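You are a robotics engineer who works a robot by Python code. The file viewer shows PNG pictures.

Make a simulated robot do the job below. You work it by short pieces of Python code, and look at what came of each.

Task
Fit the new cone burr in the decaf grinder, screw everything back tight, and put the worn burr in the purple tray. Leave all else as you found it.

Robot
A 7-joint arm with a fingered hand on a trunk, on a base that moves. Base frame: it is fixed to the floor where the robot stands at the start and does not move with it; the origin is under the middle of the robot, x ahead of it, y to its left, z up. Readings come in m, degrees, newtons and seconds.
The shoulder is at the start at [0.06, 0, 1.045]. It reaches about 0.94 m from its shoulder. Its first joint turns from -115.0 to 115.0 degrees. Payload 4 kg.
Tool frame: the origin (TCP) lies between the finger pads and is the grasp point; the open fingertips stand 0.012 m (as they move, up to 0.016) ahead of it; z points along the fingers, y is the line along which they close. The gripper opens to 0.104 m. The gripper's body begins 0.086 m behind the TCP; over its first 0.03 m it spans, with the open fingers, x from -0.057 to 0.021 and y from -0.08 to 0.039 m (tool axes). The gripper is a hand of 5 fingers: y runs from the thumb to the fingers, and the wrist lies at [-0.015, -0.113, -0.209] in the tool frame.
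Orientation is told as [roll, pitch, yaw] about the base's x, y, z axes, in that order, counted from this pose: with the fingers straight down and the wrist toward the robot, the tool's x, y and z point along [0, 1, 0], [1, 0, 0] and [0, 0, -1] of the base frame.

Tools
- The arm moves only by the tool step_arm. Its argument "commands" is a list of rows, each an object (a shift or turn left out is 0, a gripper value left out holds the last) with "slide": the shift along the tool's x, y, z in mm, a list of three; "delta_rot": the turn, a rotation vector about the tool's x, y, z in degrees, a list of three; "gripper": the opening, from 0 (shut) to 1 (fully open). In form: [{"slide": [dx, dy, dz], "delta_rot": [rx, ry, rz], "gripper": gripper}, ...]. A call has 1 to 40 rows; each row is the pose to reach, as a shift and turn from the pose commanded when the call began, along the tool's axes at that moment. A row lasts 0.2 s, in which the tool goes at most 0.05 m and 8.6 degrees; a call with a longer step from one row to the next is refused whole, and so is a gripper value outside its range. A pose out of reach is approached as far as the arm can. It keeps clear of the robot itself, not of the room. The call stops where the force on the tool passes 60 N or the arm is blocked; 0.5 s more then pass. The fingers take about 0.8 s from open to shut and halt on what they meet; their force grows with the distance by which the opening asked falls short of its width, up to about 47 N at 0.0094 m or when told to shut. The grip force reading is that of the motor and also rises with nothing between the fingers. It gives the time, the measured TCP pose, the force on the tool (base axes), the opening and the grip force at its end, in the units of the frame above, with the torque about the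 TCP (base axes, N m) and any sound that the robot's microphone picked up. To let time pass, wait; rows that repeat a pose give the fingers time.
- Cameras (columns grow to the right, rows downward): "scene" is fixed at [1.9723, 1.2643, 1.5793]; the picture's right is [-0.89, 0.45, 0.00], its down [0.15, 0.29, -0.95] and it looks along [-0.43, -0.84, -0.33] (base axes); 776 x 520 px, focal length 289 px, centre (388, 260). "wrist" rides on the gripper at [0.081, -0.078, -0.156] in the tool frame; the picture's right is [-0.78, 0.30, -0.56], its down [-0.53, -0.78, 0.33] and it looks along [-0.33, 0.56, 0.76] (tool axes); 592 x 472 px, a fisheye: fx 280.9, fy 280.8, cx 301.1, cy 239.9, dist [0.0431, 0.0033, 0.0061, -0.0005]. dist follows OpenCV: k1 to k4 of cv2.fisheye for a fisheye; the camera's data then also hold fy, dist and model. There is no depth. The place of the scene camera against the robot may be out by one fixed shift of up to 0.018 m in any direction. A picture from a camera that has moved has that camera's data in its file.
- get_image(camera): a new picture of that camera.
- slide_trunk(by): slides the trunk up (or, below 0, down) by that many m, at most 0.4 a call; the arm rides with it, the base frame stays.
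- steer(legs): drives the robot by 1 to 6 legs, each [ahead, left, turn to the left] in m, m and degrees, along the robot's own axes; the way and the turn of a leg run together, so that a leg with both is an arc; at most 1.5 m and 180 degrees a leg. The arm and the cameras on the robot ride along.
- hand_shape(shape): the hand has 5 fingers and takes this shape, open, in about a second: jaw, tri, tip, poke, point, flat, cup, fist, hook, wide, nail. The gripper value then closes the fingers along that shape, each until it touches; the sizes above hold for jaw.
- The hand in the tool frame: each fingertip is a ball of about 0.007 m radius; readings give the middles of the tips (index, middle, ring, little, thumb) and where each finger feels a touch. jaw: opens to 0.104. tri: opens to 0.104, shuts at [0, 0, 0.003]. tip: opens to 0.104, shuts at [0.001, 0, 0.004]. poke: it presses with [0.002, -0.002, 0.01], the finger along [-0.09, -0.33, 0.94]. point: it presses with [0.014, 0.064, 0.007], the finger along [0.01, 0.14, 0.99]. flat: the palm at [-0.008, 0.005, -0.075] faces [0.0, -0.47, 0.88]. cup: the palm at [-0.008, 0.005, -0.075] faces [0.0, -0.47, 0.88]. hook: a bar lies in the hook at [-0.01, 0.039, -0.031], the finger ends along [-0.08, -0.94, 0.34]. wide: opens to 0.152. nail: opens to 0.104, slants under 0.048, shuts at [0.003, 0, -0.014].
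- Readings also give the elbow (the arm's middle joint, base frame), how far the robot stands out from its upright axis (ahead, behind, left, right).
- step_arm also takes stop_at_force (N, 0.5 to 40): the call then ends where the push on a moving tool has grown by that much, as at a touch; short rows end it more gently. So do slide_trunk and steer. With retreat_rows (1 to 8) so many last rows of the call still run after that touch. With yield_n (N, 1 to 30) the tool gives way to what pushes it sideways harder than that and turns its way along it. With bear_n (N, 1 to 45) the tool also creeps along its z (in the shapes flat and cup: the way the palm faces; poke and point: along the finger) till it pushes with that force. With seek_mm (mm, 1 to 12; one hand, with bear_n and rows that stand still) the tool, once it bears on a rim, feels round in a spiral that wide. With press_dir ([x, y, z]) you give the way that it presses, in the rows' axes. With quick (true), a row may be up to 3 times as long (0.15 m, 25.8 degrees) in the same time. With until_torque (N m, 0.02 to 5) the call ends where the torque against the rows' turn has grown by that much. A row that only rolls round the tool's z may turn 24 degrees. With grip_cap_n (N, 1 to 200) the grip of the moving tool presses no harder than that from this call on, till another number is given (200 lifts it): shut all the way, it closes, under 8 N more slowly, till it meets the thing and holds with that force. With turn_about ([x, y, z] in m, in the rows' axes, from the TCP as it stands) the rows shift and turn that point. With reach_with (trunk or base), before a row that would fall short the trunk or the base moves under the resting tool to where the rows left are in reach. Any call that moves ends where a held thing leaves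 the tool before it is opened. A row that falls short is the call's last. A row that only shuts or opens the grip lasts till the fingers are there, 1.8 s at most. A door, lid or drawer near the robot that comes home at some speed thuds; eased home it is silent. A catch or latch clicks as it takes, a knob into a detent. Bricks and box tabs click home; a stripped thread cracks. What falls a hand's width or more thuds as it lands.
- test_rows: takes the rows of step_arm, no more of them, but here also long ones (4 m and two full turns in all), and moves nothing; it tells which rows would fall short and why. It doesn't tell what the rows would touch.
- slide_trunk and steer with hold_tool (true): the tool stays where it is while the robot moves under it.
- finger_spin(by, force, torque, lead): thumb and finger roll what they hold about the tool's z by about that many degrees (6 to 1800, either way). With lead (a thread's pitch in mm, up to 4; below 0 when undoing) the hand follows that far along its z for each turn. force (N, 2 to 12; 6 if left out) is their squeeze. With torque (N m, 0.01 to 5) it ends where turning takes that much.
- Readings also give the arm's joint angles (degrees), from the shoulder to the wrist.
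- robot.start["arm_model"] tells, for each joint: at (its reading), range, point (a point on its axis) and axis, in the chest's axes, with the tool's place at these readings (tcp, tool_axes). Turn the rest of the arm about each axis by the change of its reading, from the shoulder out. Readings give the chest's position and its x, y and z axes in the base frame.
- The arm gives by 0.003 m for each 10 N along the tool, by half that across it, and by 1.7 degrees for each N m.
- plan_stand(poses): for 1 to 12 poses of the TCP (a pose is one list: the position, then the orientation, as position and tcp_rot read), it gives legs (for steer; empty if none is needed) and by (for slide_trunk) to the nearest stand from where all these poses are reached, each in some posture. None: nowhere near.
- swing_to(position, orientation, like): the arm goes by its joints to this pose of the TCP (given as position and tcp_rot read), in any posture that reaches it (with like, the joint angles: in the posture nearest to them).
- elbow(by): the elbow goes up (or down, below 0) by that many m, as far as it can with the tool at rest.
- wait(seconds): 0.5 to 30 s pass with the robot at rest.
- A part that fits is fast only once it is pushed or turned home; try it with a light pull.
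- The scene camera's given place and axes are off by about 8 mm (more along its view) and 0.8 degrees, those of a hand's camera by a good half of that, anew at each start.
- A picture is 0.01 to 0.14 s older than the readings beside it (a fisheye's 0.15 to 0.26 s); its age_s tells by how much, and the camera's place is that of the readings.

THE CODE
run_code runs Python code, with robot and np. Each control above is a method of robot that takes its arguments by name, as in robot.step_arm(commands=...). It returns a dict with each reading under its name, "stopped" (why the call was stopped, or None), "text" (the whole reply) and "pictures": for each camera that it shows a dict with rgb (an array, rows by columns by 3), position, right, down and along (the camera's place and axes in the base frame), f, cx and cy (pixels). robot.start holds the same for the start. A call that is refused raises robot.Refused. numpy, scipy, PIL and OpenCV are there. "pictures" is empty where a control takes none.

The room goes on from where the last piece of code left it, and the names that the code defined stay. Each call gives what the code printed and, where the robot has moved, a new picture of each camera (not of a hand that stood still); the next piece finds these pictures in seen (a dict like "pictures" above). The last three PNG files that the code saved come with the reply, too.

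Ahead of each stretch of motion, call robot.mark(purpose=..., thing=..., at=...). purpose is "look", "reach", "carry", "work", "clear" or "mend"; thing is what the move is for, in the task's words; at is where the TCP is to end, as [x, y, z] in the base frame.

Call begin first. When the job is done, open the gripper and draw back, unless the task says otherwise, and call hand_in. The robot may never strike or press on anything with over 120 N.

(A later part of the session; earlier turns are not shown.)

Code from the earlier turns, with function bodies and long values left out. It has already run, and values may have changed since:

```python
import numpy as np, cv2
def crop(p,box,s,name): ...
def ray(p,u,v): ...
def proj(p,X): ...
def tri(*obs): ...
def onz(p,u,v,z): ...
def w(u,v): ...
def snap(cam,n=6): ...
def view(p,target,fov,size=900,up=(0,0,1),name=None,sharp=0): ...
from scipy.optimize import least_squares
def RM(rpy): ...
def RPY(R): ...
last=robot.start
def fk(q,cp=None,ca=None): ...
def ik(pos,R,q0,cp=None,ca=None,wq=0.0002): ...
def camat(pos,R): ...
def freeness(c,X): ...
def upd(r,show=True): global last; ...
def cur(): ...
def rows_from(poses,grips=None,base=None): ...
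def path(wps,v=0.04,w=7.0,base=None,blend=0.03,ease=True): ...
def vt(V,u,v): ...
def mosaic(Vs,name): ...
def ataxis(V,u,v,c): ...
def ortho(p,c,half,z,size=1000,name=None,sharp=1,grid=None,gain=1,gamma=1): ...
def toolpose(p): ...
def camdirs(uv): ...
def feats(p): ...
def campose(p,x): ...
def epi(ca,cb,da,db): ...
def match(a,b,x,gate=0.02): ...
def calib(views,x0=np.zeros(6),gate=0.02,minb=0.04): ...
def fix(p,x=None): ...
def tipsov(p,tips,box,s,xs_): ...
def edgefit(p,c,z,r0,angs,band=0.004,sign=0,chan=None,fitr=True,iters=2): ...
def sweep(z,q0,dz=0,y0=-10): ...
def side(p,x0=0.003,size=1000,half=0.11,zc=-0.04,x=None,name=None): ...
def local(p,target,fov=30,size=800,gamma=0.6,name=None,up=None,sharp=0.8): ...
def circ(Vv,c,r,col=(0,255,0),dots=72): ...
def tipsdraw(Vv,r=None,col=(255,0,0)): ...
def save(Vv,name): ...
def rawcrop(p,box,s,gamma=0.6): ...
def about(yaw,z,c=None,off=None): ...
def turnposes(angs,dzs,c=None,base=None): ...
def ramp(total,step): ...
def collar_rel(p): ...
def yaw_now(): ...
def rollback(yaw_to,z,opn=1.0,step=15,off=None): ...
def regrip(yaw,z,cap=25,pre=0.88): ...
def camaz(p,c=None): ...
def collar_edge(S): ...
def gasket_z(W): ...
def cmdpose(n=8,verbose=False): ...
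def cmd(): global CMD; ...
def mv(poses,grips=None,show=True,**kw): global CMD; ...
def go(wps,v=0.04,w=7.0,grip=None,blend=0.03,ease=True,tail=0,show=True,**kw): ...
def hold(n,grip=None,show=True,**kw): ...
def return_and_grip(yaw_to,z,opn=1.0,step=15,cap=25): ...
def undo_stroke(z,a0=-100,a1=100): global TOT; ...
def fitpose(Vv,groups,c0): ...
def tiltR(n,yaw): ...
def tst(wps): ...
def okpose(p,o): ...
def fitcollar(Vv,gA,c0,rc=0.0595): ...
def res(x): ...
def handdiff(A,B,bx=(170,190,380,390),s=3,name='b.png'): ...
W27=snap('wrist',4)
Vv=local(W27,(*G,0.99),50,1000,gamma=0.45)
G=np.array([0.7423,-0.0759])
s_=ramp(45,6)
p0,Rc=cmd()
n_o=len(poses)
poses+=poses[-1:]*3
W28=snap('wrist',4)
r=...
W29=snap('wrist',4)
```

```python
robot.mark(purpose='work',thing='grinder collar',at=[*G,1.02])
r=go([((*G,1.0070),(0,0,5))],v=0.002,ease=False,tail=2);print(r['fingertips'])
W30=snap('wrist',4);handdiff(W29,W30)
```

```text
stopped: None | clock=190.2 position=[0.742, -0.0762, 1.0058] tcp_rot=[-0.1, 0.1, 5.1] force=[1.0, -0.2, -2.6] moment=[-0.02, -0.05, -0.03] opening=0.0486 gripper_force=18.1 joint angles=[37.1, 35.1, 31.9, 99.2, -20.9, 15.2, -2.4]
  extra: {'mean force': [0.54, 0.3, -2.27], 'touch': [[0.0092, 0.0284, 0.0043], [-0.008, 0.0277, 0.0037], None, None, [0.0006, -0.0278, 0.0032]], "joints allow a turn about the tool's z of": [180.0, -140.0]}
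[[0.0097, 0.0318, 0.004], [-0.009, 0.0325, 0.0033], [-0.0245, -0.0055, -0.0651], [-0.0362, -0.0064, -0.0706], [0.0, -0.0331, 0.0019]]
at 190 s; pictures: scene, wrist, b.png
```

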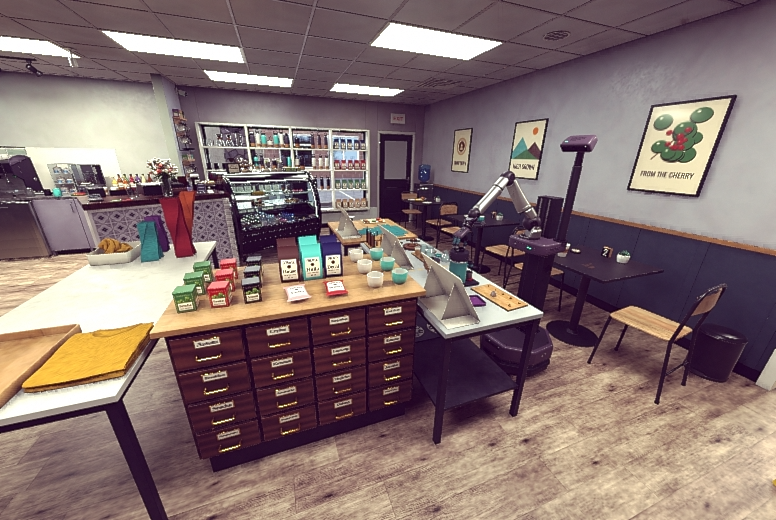

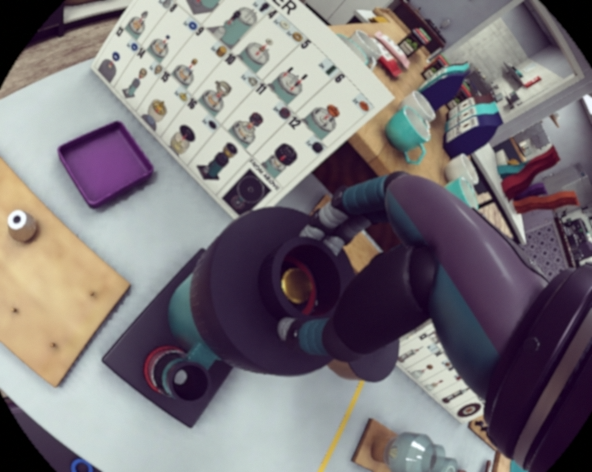

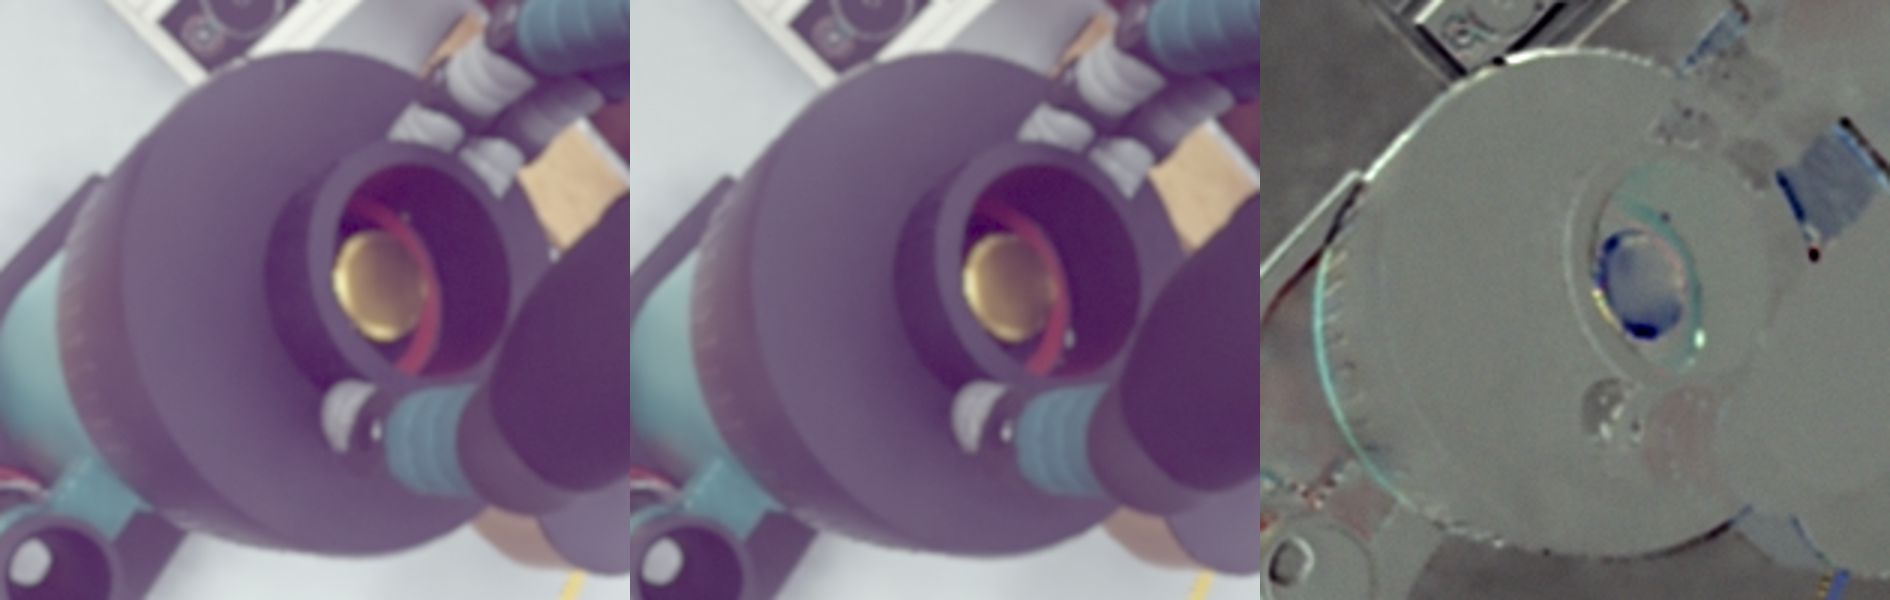

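```python
robot.mark(purpose='carry',thing='grinder collar',at=[0.60,-0.25,0.83])
r=go([((*G,1.085),(0,0,5))],v=0.012,stop_at_force=4);print(r['fingertips'])
W31=snap('wrist',4);handdiff(W30,W31)
```

```text
stopped: None | clock=193.9 position=[0.7418, -0.0755, 1.0856] tcp_rot=[-0.1, 0.1, 5.0] force=[0.6, 0.2, -2.4] moment=[0.0, 0.02, 0.0] opening=0.0449 gripper_force=18.1 joint angles=[43.3, 28.9, 40.5, 94.9, -17.6, 26.9, -4.3]
  extra: {'touch': [[0.0077, 0.0275, 0.0045], [-0.0082, 0.0276, 0.0042], None, None, [-0.0003, -0.0289, 0.0025]], "joints allow a turn about the tool's z of": [150.0, -120.0]}
[[0.0084, 0.0313, 0.0038], [-0.0085, 0.0296, 0.0035], [-0.0246, -0.004, -0.0659], [-0.0362, -0.0064, -0.0706], [-0.0001, -0.0309, 0.0026]]
at 194 s; pictures: scene, wrist, b.png
```

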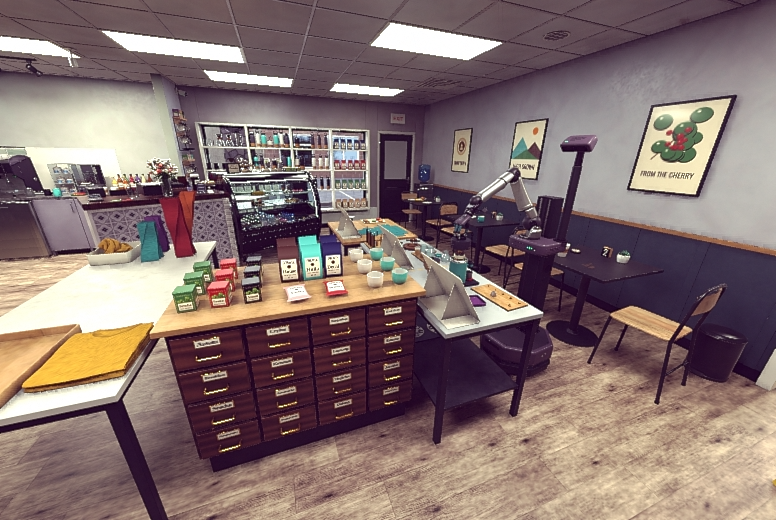

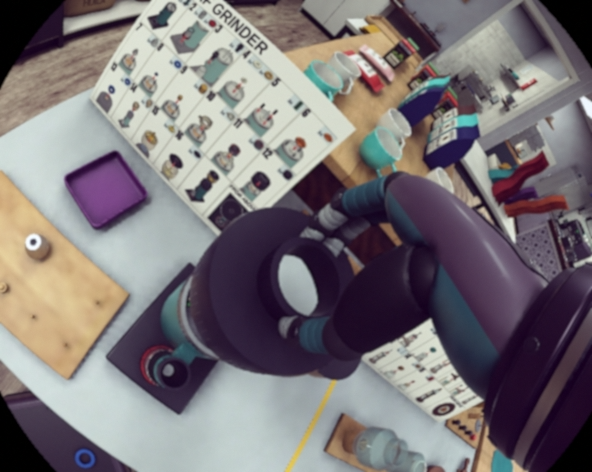

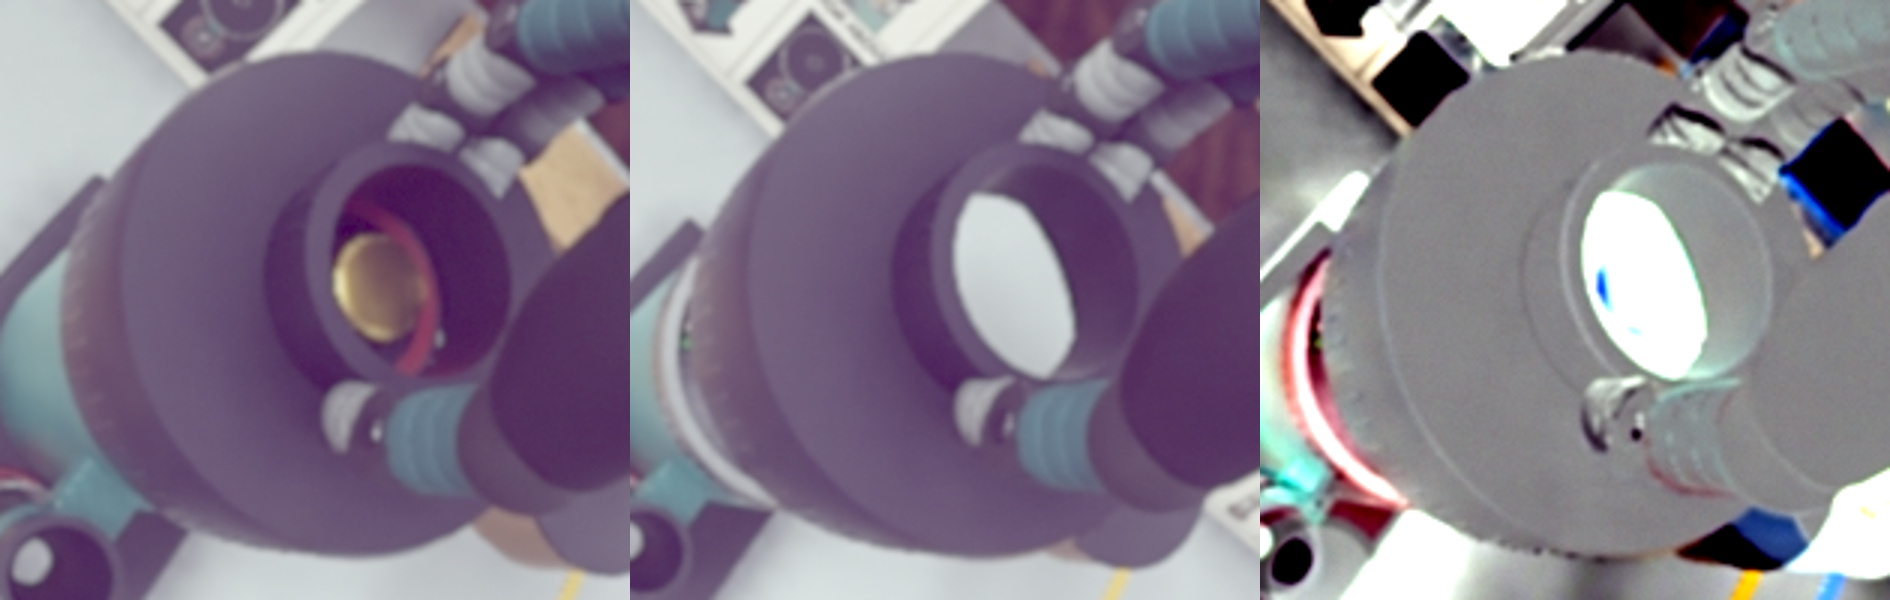

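```python
CP=np.array([0.61,-0.245])
r=go([((0.71,-0.14,1.092),(0,0,0)),((*CP,1.03),(0,0,-10)),((*CP,0.842),(0,0,-10))],v=0.036,blend=0.04)
r=go([((*CP,0.815),(0,0,-10))],v=0.004,ease=False,stop_at_force=2.5);print(r['fingertips'])
W32=snap('wrist',3);handdiff(W31,W32)
```

```text
stopped: None | clock=197.1 position=[0.6122, -0.2455, 0.8418] tcp_rot=[0.0, 0.3, -10.0] force=[0.0, -0.5, -1.7] moment=[0.0, -0.04, 0.0] opening=0.0449 gripper_force=18.2 joint angles=[58.9, 51.5, 24.8, 110.4, -15.0, -9.9, -22.6]
  extra: {'touch': [[0.0086, 0.0282, 0.0043], [-0.0074, 0.027, 0.004], None, None, [-0.0004, -0.0282, 0.0031]], "joints allow a turn about the tool's z of": [50.0, -190.0]}
stopped: stopped in row 6: the force on the tool changed by as much as was asked; the commanded pose now lies on the row's line, as far along as the tool got | clock=198.7 position=[0.6096, -0.2463, 0.8291] tcp_rot=[0.0, 0.4, -10.0] force=[0.4, 0.1, -2.1] moment=[0.01, 0.05, 0.0] opening=0.045 gripper_force=18.2 joint angles=[58.5, 53.5, 23.9, 110.0, -15.3, -11.3, -23.0]
  extra: {'touch': [[0.0073, 0.028, 0.0042], [-0.0086, 0.0266, 0.0038], None, None, [0.0006, -0.0281, 0.0029]], "joints allow a turn about the tool's z of": [50.0, -190.0], 'stopped in row 6': "the force on the tool changed by as much as was asked; the commanded pose now lies on the row's line, as far along as the tool got"}
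[[0.0084, 0.0313, 0.0038], [-0.0085, 0.0296, 0.0035], [-0.0246, -0.004, -0.0659], [-0.0362, -0.0064, -0.0706], [-0.0002, -0.0324, 0.0031]]
at 199 s; pictures: scene, wrist, b.png
```

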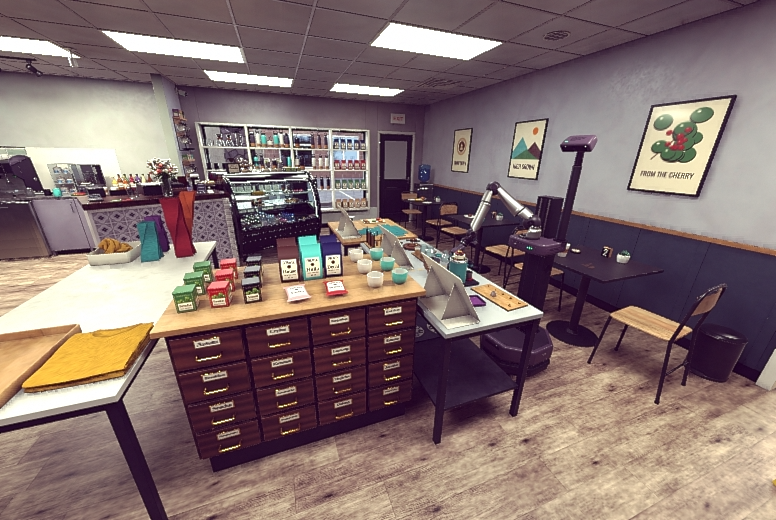

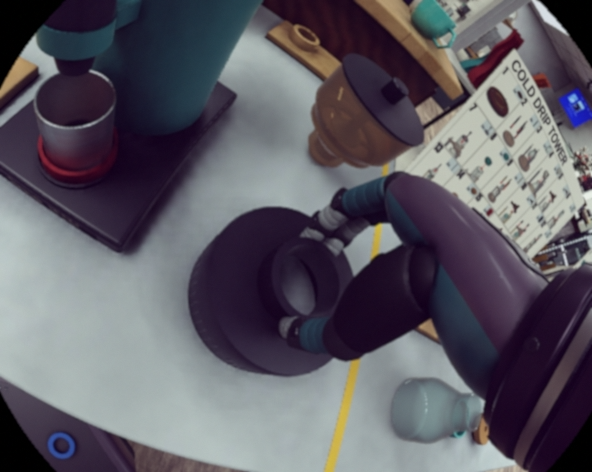

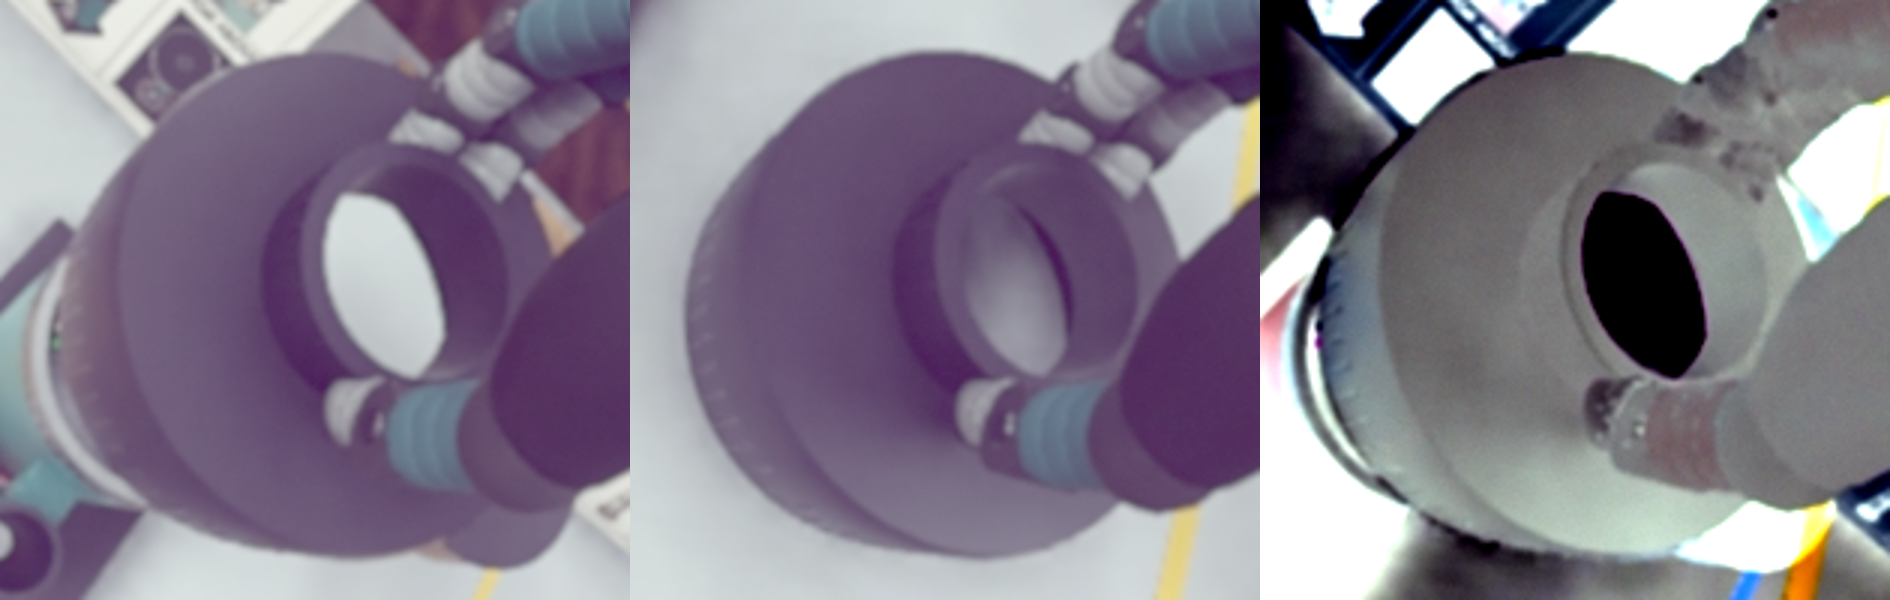

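```python
COLP=cur();print(cmd()[0])
robot.mark(purpose='clear',thing='grinder collar',at=[*CP,0.90])
p0,Rc=cmd()
r=mv([(p0-[0,0,0.001],Rc)]*3,[0.5,0.62,0.72])
robot.mark(purpose='reach',thing='upper burr carrier',at=[*G,1.05])
r=go([((*CP,0.92),(0,0,-10)),((0.64,-0.21,1.05),(0,0,-10)),((*G,1.055),(0,0,-10))],v=0.04,blend=0.04,grip=(0.72,0.95,0.4),tail=1)
W33=snap('wrist',8)
Vv=local(W33,(*G,0.965),40,1100,gamma=0.6,name='a.png')
Vt=local(W32,(0.27,-0.08,0.26),30,500);Vt2=local(W31,(0.27,-0.08,0.26),30,500);Vt3=local(W29,(0.27,-0.08,0.26),30,500)
mosaic([Vt,Vt2,Vt3],'b.png')
```

```text
[ 0.6098 -0.2448  0.8285]
stopped: None | clock=200.1 position=[0.6107, -0.2451, 0.827] tcp_rot=[0.0, 0.3, -10.0] force=[-0.5, 0.2, 0.3] moment=[0.0, 0.0, 0.01] opening=0.0757 gripper_force=0.1 joint angles=[58.3, 53.7, 23.7, 110.1, -15.3, -11.8, -23.0]
  extra: {'mean force': [0.11, -0.04, -0.08], "joints allow a turn about the tool's z of": [50.0, -190.0]}
stopped: None | clock=203.1 position=[0.7409, -0.0736, 1.0555] tcp_rot=[-0.1, 0.3, -10.0] force=[0.0, 0.3, -0.8] moment=[0.0, 0.04, -0.01] opening=0.0947 gripper_force=0.1 joint angles=[20.7, 25.8, 14.9, 98.6, -20.2, 20.4, 17.3]
  extra: {"joints allow a turn about the tool's z of": [150.0, -140.0]}
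at 203 s; pictures: scene, wrist, a.png, b.png
```

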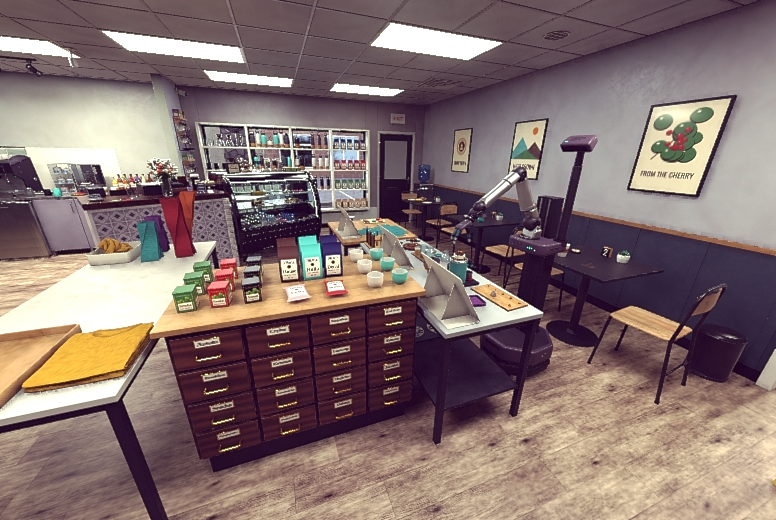

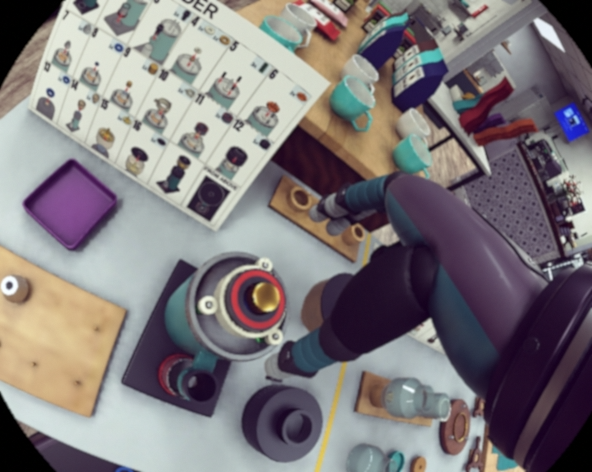

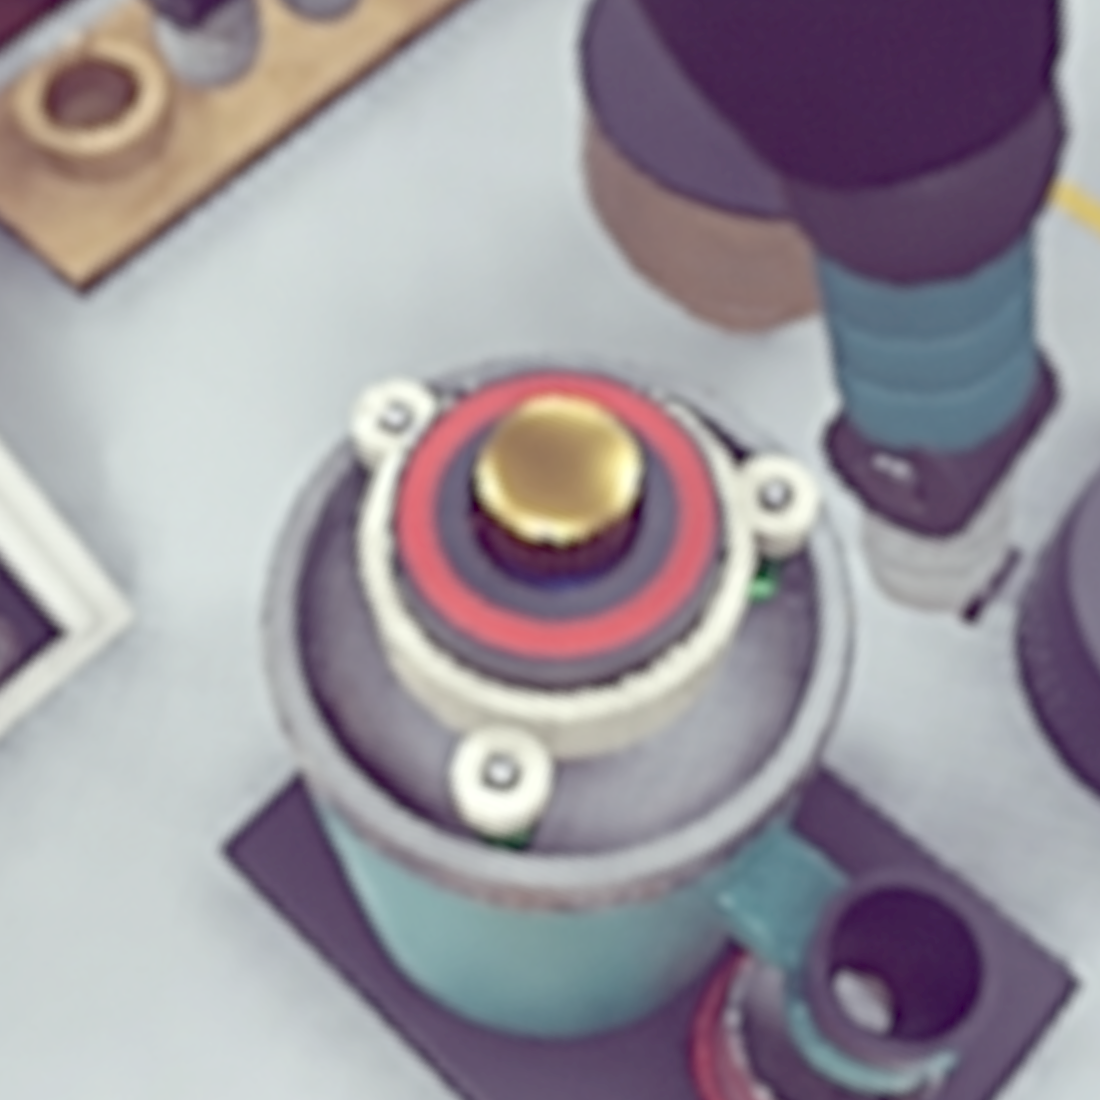

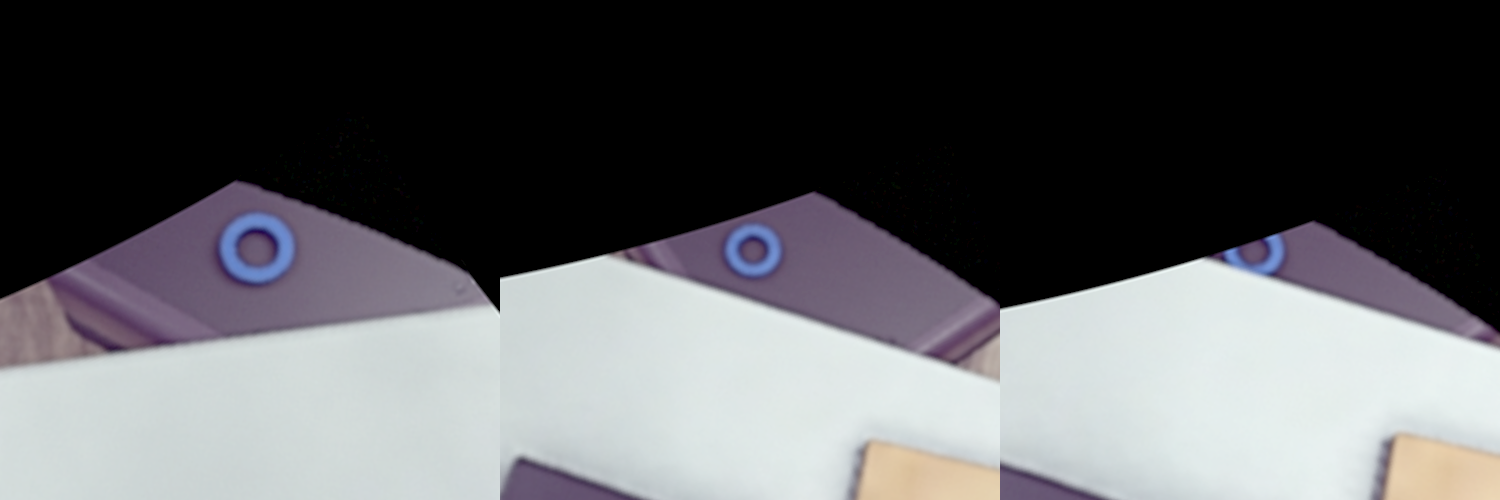

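```python
def axcirc(Vv,pts,c=None,z0=0.97):
    c=G if c is None else c
    def res(x): return [np.linalg.norm(onz(Vv,u,v,x[0])[:2]-c)-x[1] for u,v in pts]
    s=least_squares(res,[z0,0.02]);return s.x.round(4),round(s.fun.std(),5)
for nm,pts in [('nut top',[(476,465),(558,393),(642,465),(558,540)]),('red out',[(398,515),(560,372),(720,515),(560,660)]),('red in',[(435,520),(682,515),(560,622)]),
  ('carrier top',[(360,545),(755,555),(560,722),(420,675),(700,670)]),('neck out',[(267,620),(853,620),(560,890),(380,825),(740,830)]),('neck in',[(297,610),(822,610),(560,855),(400,805)])]:
    print(nm,axcirc(Vv,pts))
for z in (0.95,0.96,0.97,0.98):
    o_=[]
    for u,v in [(393,418),(773,495),(501,773)]:
        X=onz(Vv,u,v,z)[:2]-G;o_.append((round(np.linalg.norm(X),4),round(np.degrees(np.arctan2(X[1],X[0])),1)))
    print(z,o_)
S33=snap('scene',16)
mosaic([rawcrop(S33,(440,235,480,275),20,0.7),ortho(fix(W33),G,0.07,0.965,800,grid=0.02,gamma=0.7)],'a.png')
print('gasket',tri((Vt,256,247),(Vt2,253,251)))
```

```text
nut top (array([0.9953, 0.0131]), np.float64(0.001))
red out (array([0.9804, 0.0267]), np.float64(0.00106))
red in (array([0.9808, 0.0205]), np.float64(0.00112))
carrier top (array([0.9704, 0.0338]), np.float64(0.00097))
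neck out (array([0.9458, 0.0542]), np.float64(0.00148))
neck in (array([0.9465, 0.0485]), np.float64(0.0013))
0.95 [(np.float64(0.047), np.float64(-13.9)), (np.float64(0.0461), np.float64(-120.0)), (np.float64(0.0366), np.float64(112.4))]
0.96 [(np.float64(0.0417), np.float64(-9.8)), (np.float64(0.0426), np.float64(-125.7)), (np.float64(0.0396), np.float64(113.9))]
0.97 [(np.float64(0.0367), np.float64(-4.6)), (np.float64(0.0396), np.float64(-132.3)), (np.float64(0.0427), np.float64(115.2))]
0.98 [(np.float64(0.0321), np.float64(2.3)), (np.float64(0.0372), np.float64(-139.9)), (np.float64(0.0458), np.float64(116.4))]
gasket (array([ 0.2735, -0.0757,  0.2699]), [0.0009, 0.0009])
at 203 s; pictures: a.png
```

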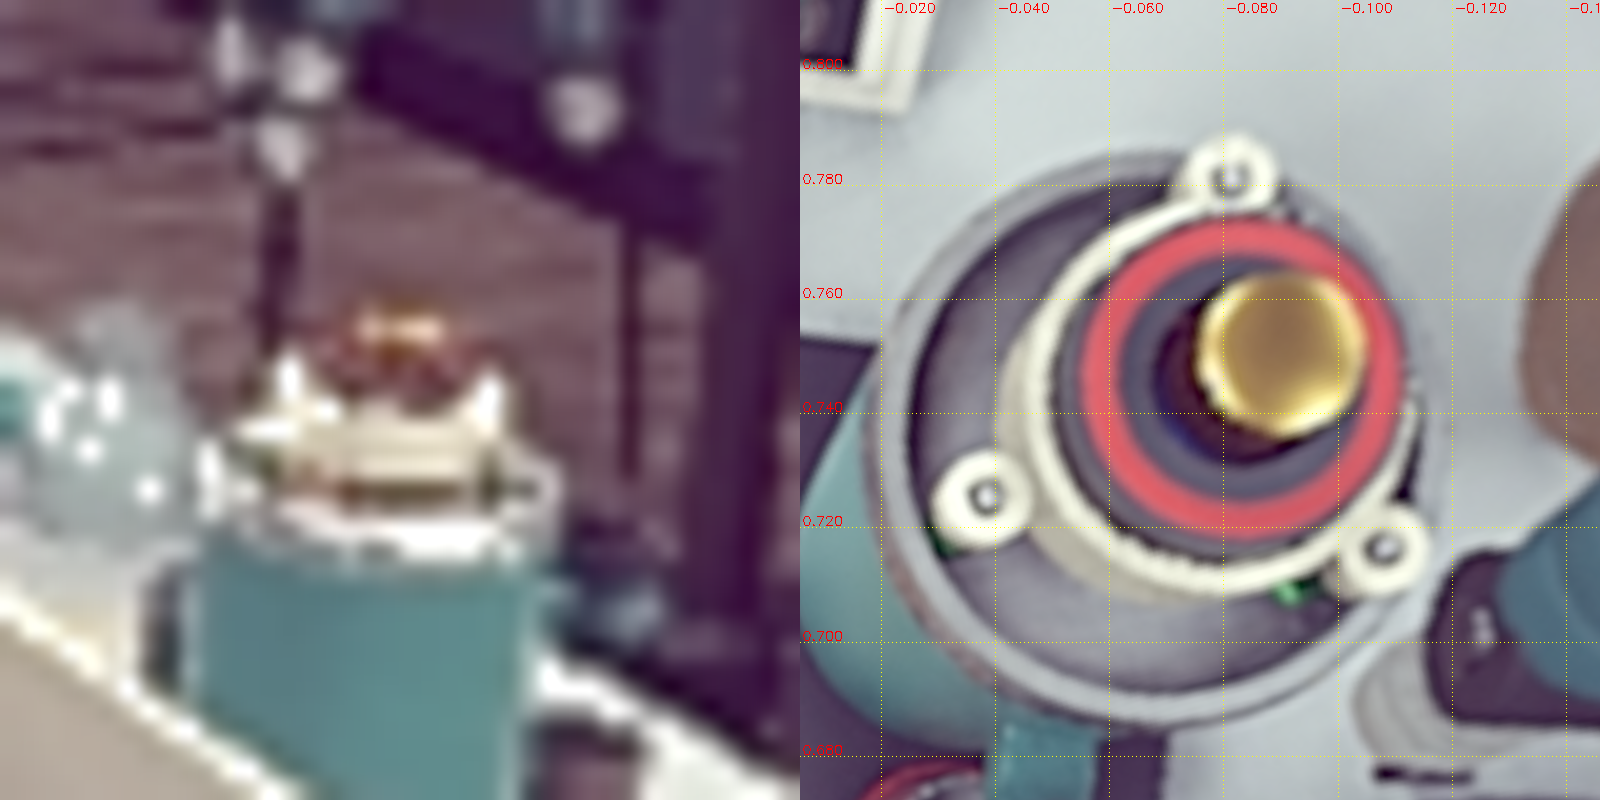

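```python
CO=np.array([0.003,0,0])
robot.mark(purpose='reach',thing='upper burr carrier',at=[*G,0.964])
r=go([about(-44,1.005)],v=0.02,w=7,grip=0.95,tail=1)
W34=snap('wrist',8)
Vv2=local(W34,(*G,0.965),44,1100,gamma=0.6,name='a.png')
```

```text
stopped: None | clock=205.6 position=[0.7415, -0.0768, 1.005] tcp_rot=[-0.2, 0.0, -44.1] force=[-0.3, 0.9, -0.1] moment=[0.0, -0.03, 0.0] opening=0.0947 gripper_force=0.0 joint angles=[-15.1, 34.0, -21.6, 97.7, -31.1, 25.9, 69.4]
  extra: {"joints allow a turn about the tool's z of": [130.0, -190.0]}
at 206 s; pictures: scene, wrist, a.png
```

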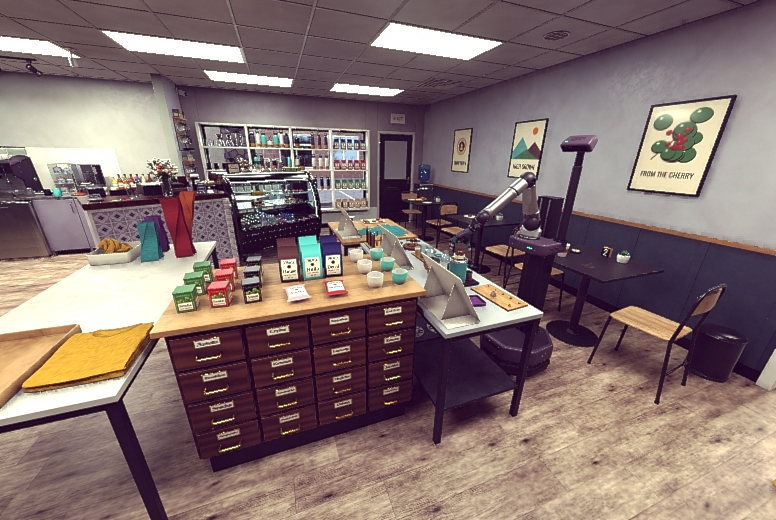

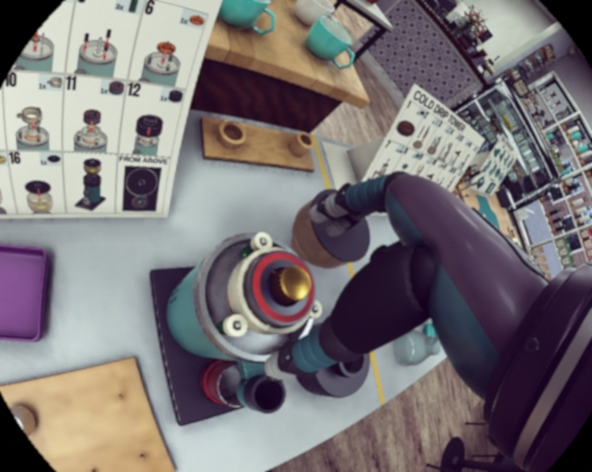

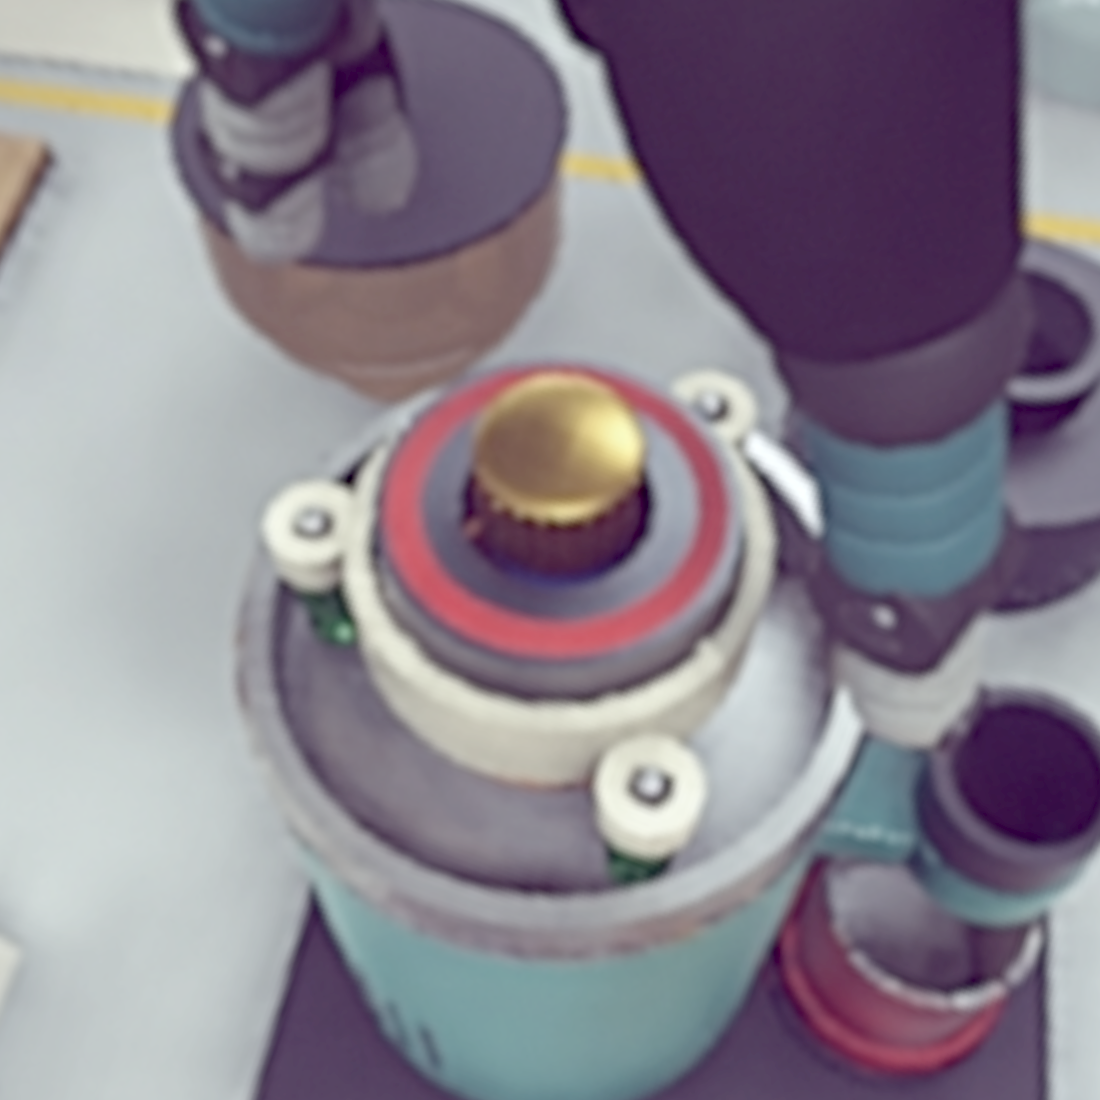

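```python
E=[]
for a,b in [((393,418),(313,526)),((773,495),(712,407)),((501,773),(651,788))]:
    X,e=tri((Vv,*a),(Vv2,*b));E.append(X);d=X[:2]-G;print(X,e,np.linalg.norm(d).round(4),np.degrees(np.arctan2(d[1],d[0])).round(1))
print('centre',np.mean(E,0),'nut',tri((Vv,558,466),(Vv2,559,446)))
for nm,pts in [('nut top',[(474,450),(558,372),(645,450),(558,522)]),('red out',[(385,510),(555,367),(728,510),(556,657)]),
  ('carrier top',[(340,560),(775,555),(560,735),(420,690)]),('carrier bot',[(540,785),(430,745),(385,690)]),('neck out',[(240,630),(560,925),(380,870),(740,865)])]:
    print(nm,axcirc(Vv2,pts,np.mean(E,0)[:2]),axcirc(Vv2,pts))
```

```text
[ 0.7823 -0.082   0.9607] [0.0009, 0.0009] 0.0405 -8.7
[ 0.7164 -0.1082  0.9631] [0.0007, 0.0007] 0.0414 -128.7
[ 0.7258 -0.039   0.9604] [0.0007, 0.0007] 0.0405 114.1
centre [ 0.7415 -0.0764  0.9614] nut (array([ 0.7415, -0.077 ,  0.9926]), [0.0007, 0.0007])
nut top (array([0.993 , 0.0126]), np.float64(0.00061)) (array([0.9936, 0.0126]), np.float64(0.00107))
red out (array([0.9781, 0.0261]), np.float64(0.0002)) (array([0.9787, 0.026 ]), np.float64(0.00071))
carrier top (array([0.9693, 0.034 ]), np.float64(0.00032)) (array([0.9705, 0.0338]), np.float64(0.0009))
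carrier bot (array([0.9446, 0.0322]), np.float64(9e-05)) (array([0.9431, 0.031 ]), np.float64(1e-05))
neck out (array([0.9445, 0.0538]), np.float64(0.00045)) (array([0.9436, 0.0532]), np.float64(0.00053))
at 206 s; pictures: none, as the robot has not moved
```

```python
G=np.array([0.7418,-0.0763])
r=go([about(-45,0.9625)],v=0.008,grip=0.86,stop_at_force=3)
print(about(-45,0.9625)[0])
if not r['stopped']:
    r=hold(4,grip=0.0,grip_cap_n=10);print(r['fingertips'])
W35=snap('wrist',6);CARG=cur();CARC=cmd()
Vv=local(W35,(*G,0.965),50,1000,gamma=0.6,name='a.png')
```

```text
stopped: None | clock=208.2 position=[0.7402, -0.0783, 0.9619] tcp_rot=[-0.3, 0.0, -44.8] force=[0.0, -0.1, -0.4] moment=[0.03, -0.02, 0.0] opening=0.0892 gripper_force=0.1 joint angles=[-16.2, 39.5, -23.3, 98.6, -33.4, 20.8, 75.1]
  extra: {"joints allow a turn about the tool's z of": [140.0, -220.0]}
[ 0.7397 -0.0784  0.9625]
stopped: None | clock=210.8 position=[0.7407, -0.0796, 0.9629] tcp_rot=[-0.2, -0.1, -45.0] force=[0.4, -1.2, 2.6] moment=[-0.04, -0.04, -0.02] opening=0.053 gripper_force=9.5 joint angles=[-16.2, 39.4, -23.3, 98.5, -33.4, 21.0, 75.1]
  extra: {'mean force': [-0.03, -0.27, 0.62], 'touch': [[0.0085, 0.0326, 0.0036], [-0.0062, 0.0301, 0.009], None, None, [-0.0004, -0.0331, 0.0025]], "joints allow a turn about the tool's z of": [140.0, -220.0]}
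[[0.0091, 0.0347, 0.0031], [-0.0087, 0.0324, 0.0042], [-0.0248, -0.0077, -0.0623], [-0.0367, -0.0069, -0.067], [-0.0005, -0.035, 0.0036]]
at 211 s; pictures: scene, wrist, a.png
```

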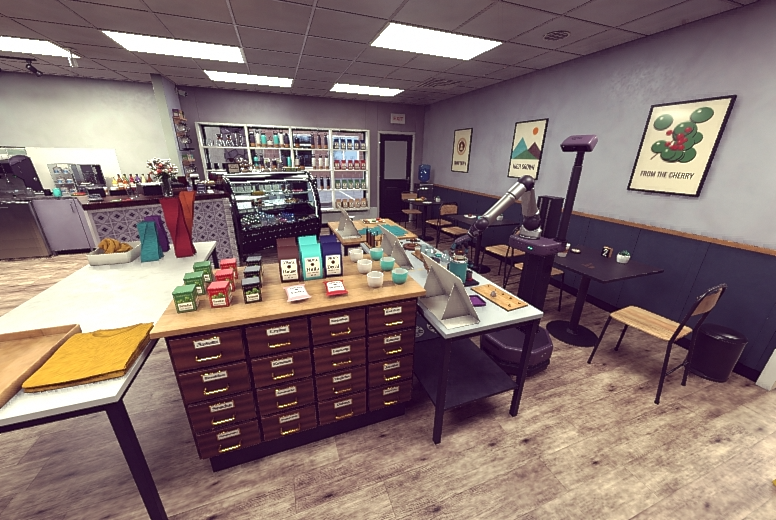

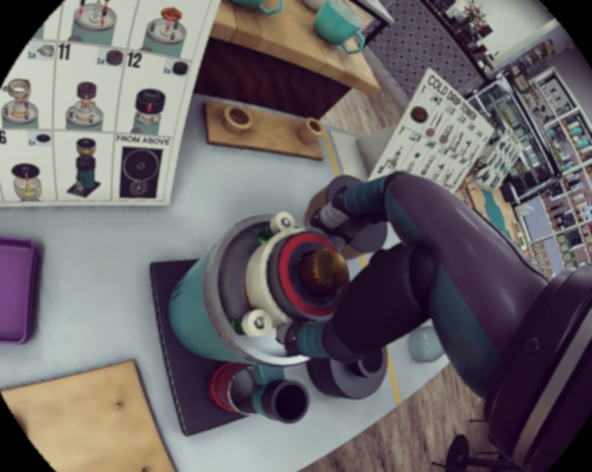

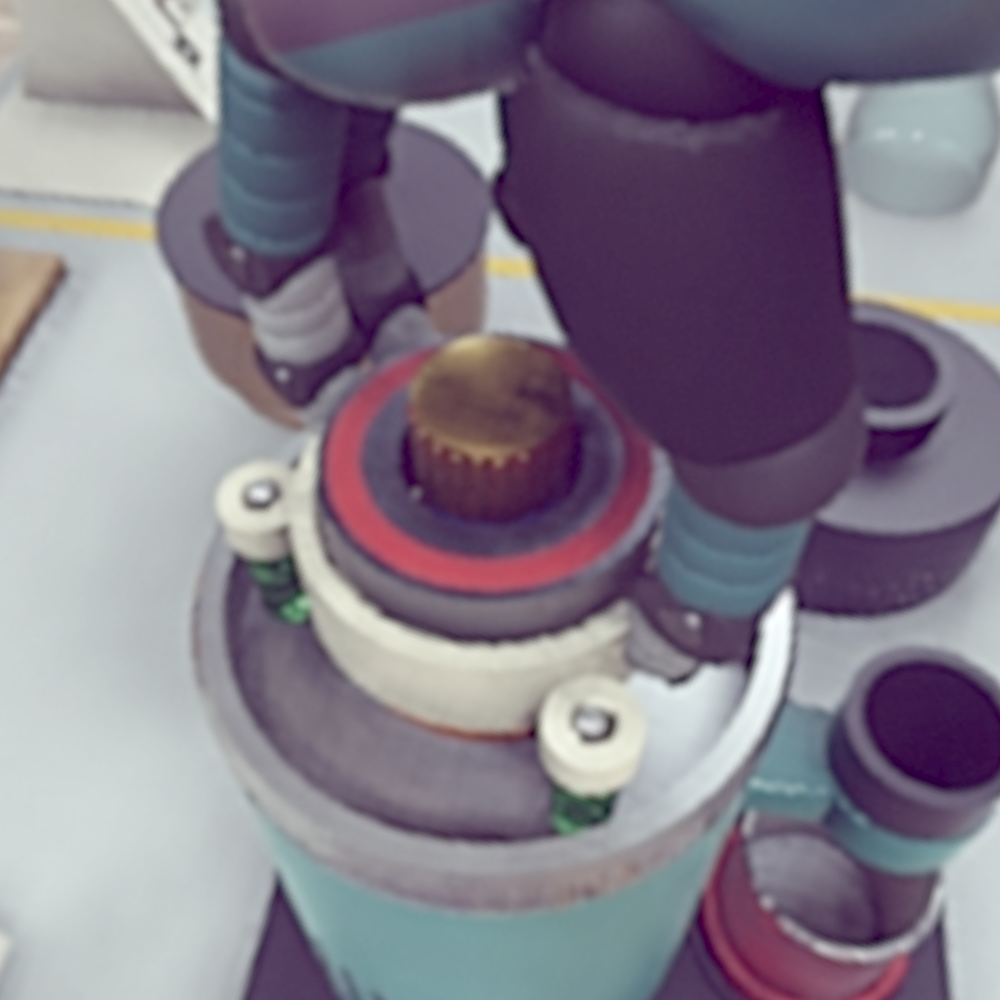

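```python
robot.mark(purpose='carry',thing='upper burr carrier with ring burr',at=[0.805,0.065,0.775])
p0,Rc=cmd()
r=mv([(p0,Rc)]*2+[(p0+[0,0,0.001*k],Rc) for k in (1,2.5,4,5,5,5)],[0.0]*8,grip_cap_n=6,stop_at_force=7);print(r['fingertips'])
W36=snap('wrist',6);handdiff(W35,W36,(190,190,370,370))
```

```text
stopped: stopped in row 1: the force on the tool changed by as much as was asked; the commanded pose now lies on the row's line, as far along as the tool got | clock=211.4 position=[0.7392, -0.0799, 0.9637] tcp_rot=[-0.3, -0.2, -45.0] force=[-0.7, -1.2, 2.2] moment=[0.02, 0.09, -0.12] opening=0.053 gripper_force=8.0 joint angles=[-16.1, 39.3, -23.3, 98.4, -33.4, 21.1, 74.9]
  extra: {'touch': [[0.0079, 0.0319, 0.0045], [-0.0076, 0.03, 0.0081], None, None, [0.0011, -0.0328, 0.0035]], "joints allow a turn about the tool's z of": [140.0, -220.0], 'stopped in row 1': "the force on the tool changed by as much as was asked; the commanded pose now lies on the row's line, as far along as the tool got"}
[[0.0091, 0.0347, 0.0031], [-0.0089, 0.0314, 0.005], [-0.025, -0.0059, -0.0651], [-0.0367, -0.0065, -0.0701], [0.0007, -0.0353, 0.0031]]
at 212 s; pictures: scene, wrist, b.png
```

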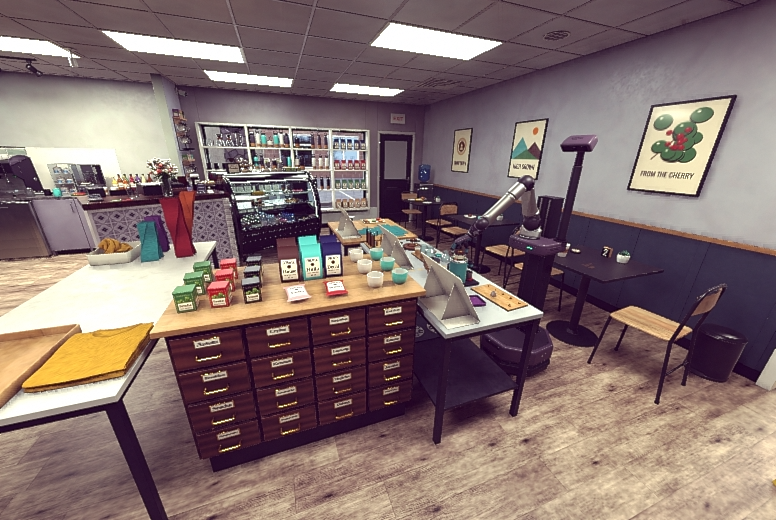

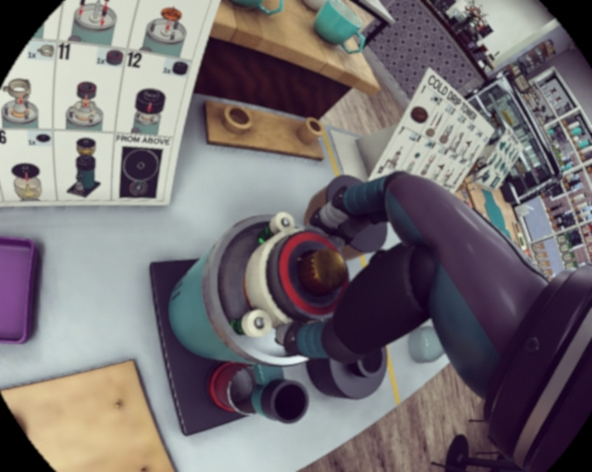

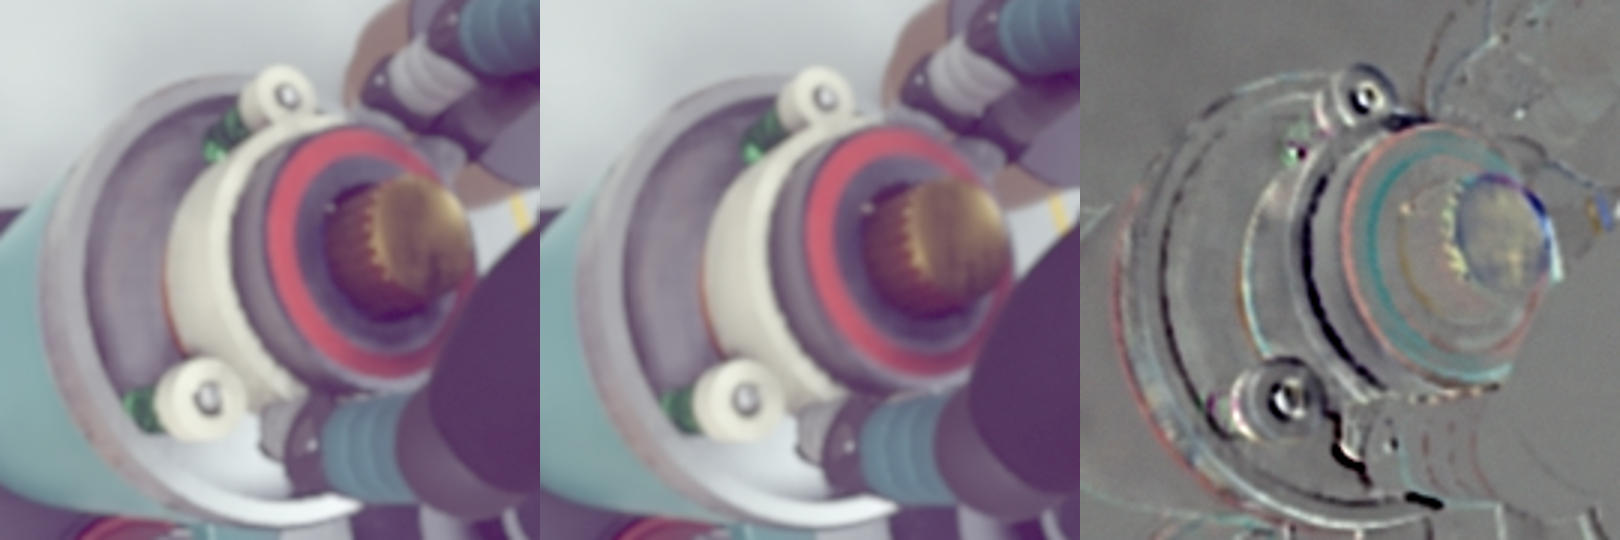

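```python
p0,Rc=cmd();print(p0,RPY(Rc))
r=mv([CARC]*4,[0.585]*4,grip_cap_n=6);print(r['fingertips'])
W36=snap('wrist',6);handdiff(W35,W36,(190,190,370,370))
```

```text
[ 0.7401 -0.0791  0.9632] [ -0.2133  -0.0793 -44.9305]
stopped: None | clock=213.2 position=[0.739, -0.0774, 0.962] tcp_rot=[-0.2, 0.0, -44.7] force=[-0.5, 0.3, 0.7] moment=[0.01, 0.03, 0.03] opening=0.06 gripper_force=0.1 joint angles=[-16.3, 39.6, -23.4, 98.6, -33.4, 20.7, 75.2]
  extra: {'mean force': [-0.01, -0.32, -0.17], "joints allow a turn about the tool's z of": [140.0, -220.0]}
[[0.0092, 0.038, 0.0039], [-0.0091, 0.0372, 0.0038], [-0.0254, -0.0079, -0.0594], [-0.0354, -0.0074, -0.065], [-0.0003, -0.0381, 0.0031]]
at 213 s; pictures: scene, wrist, b.png
```

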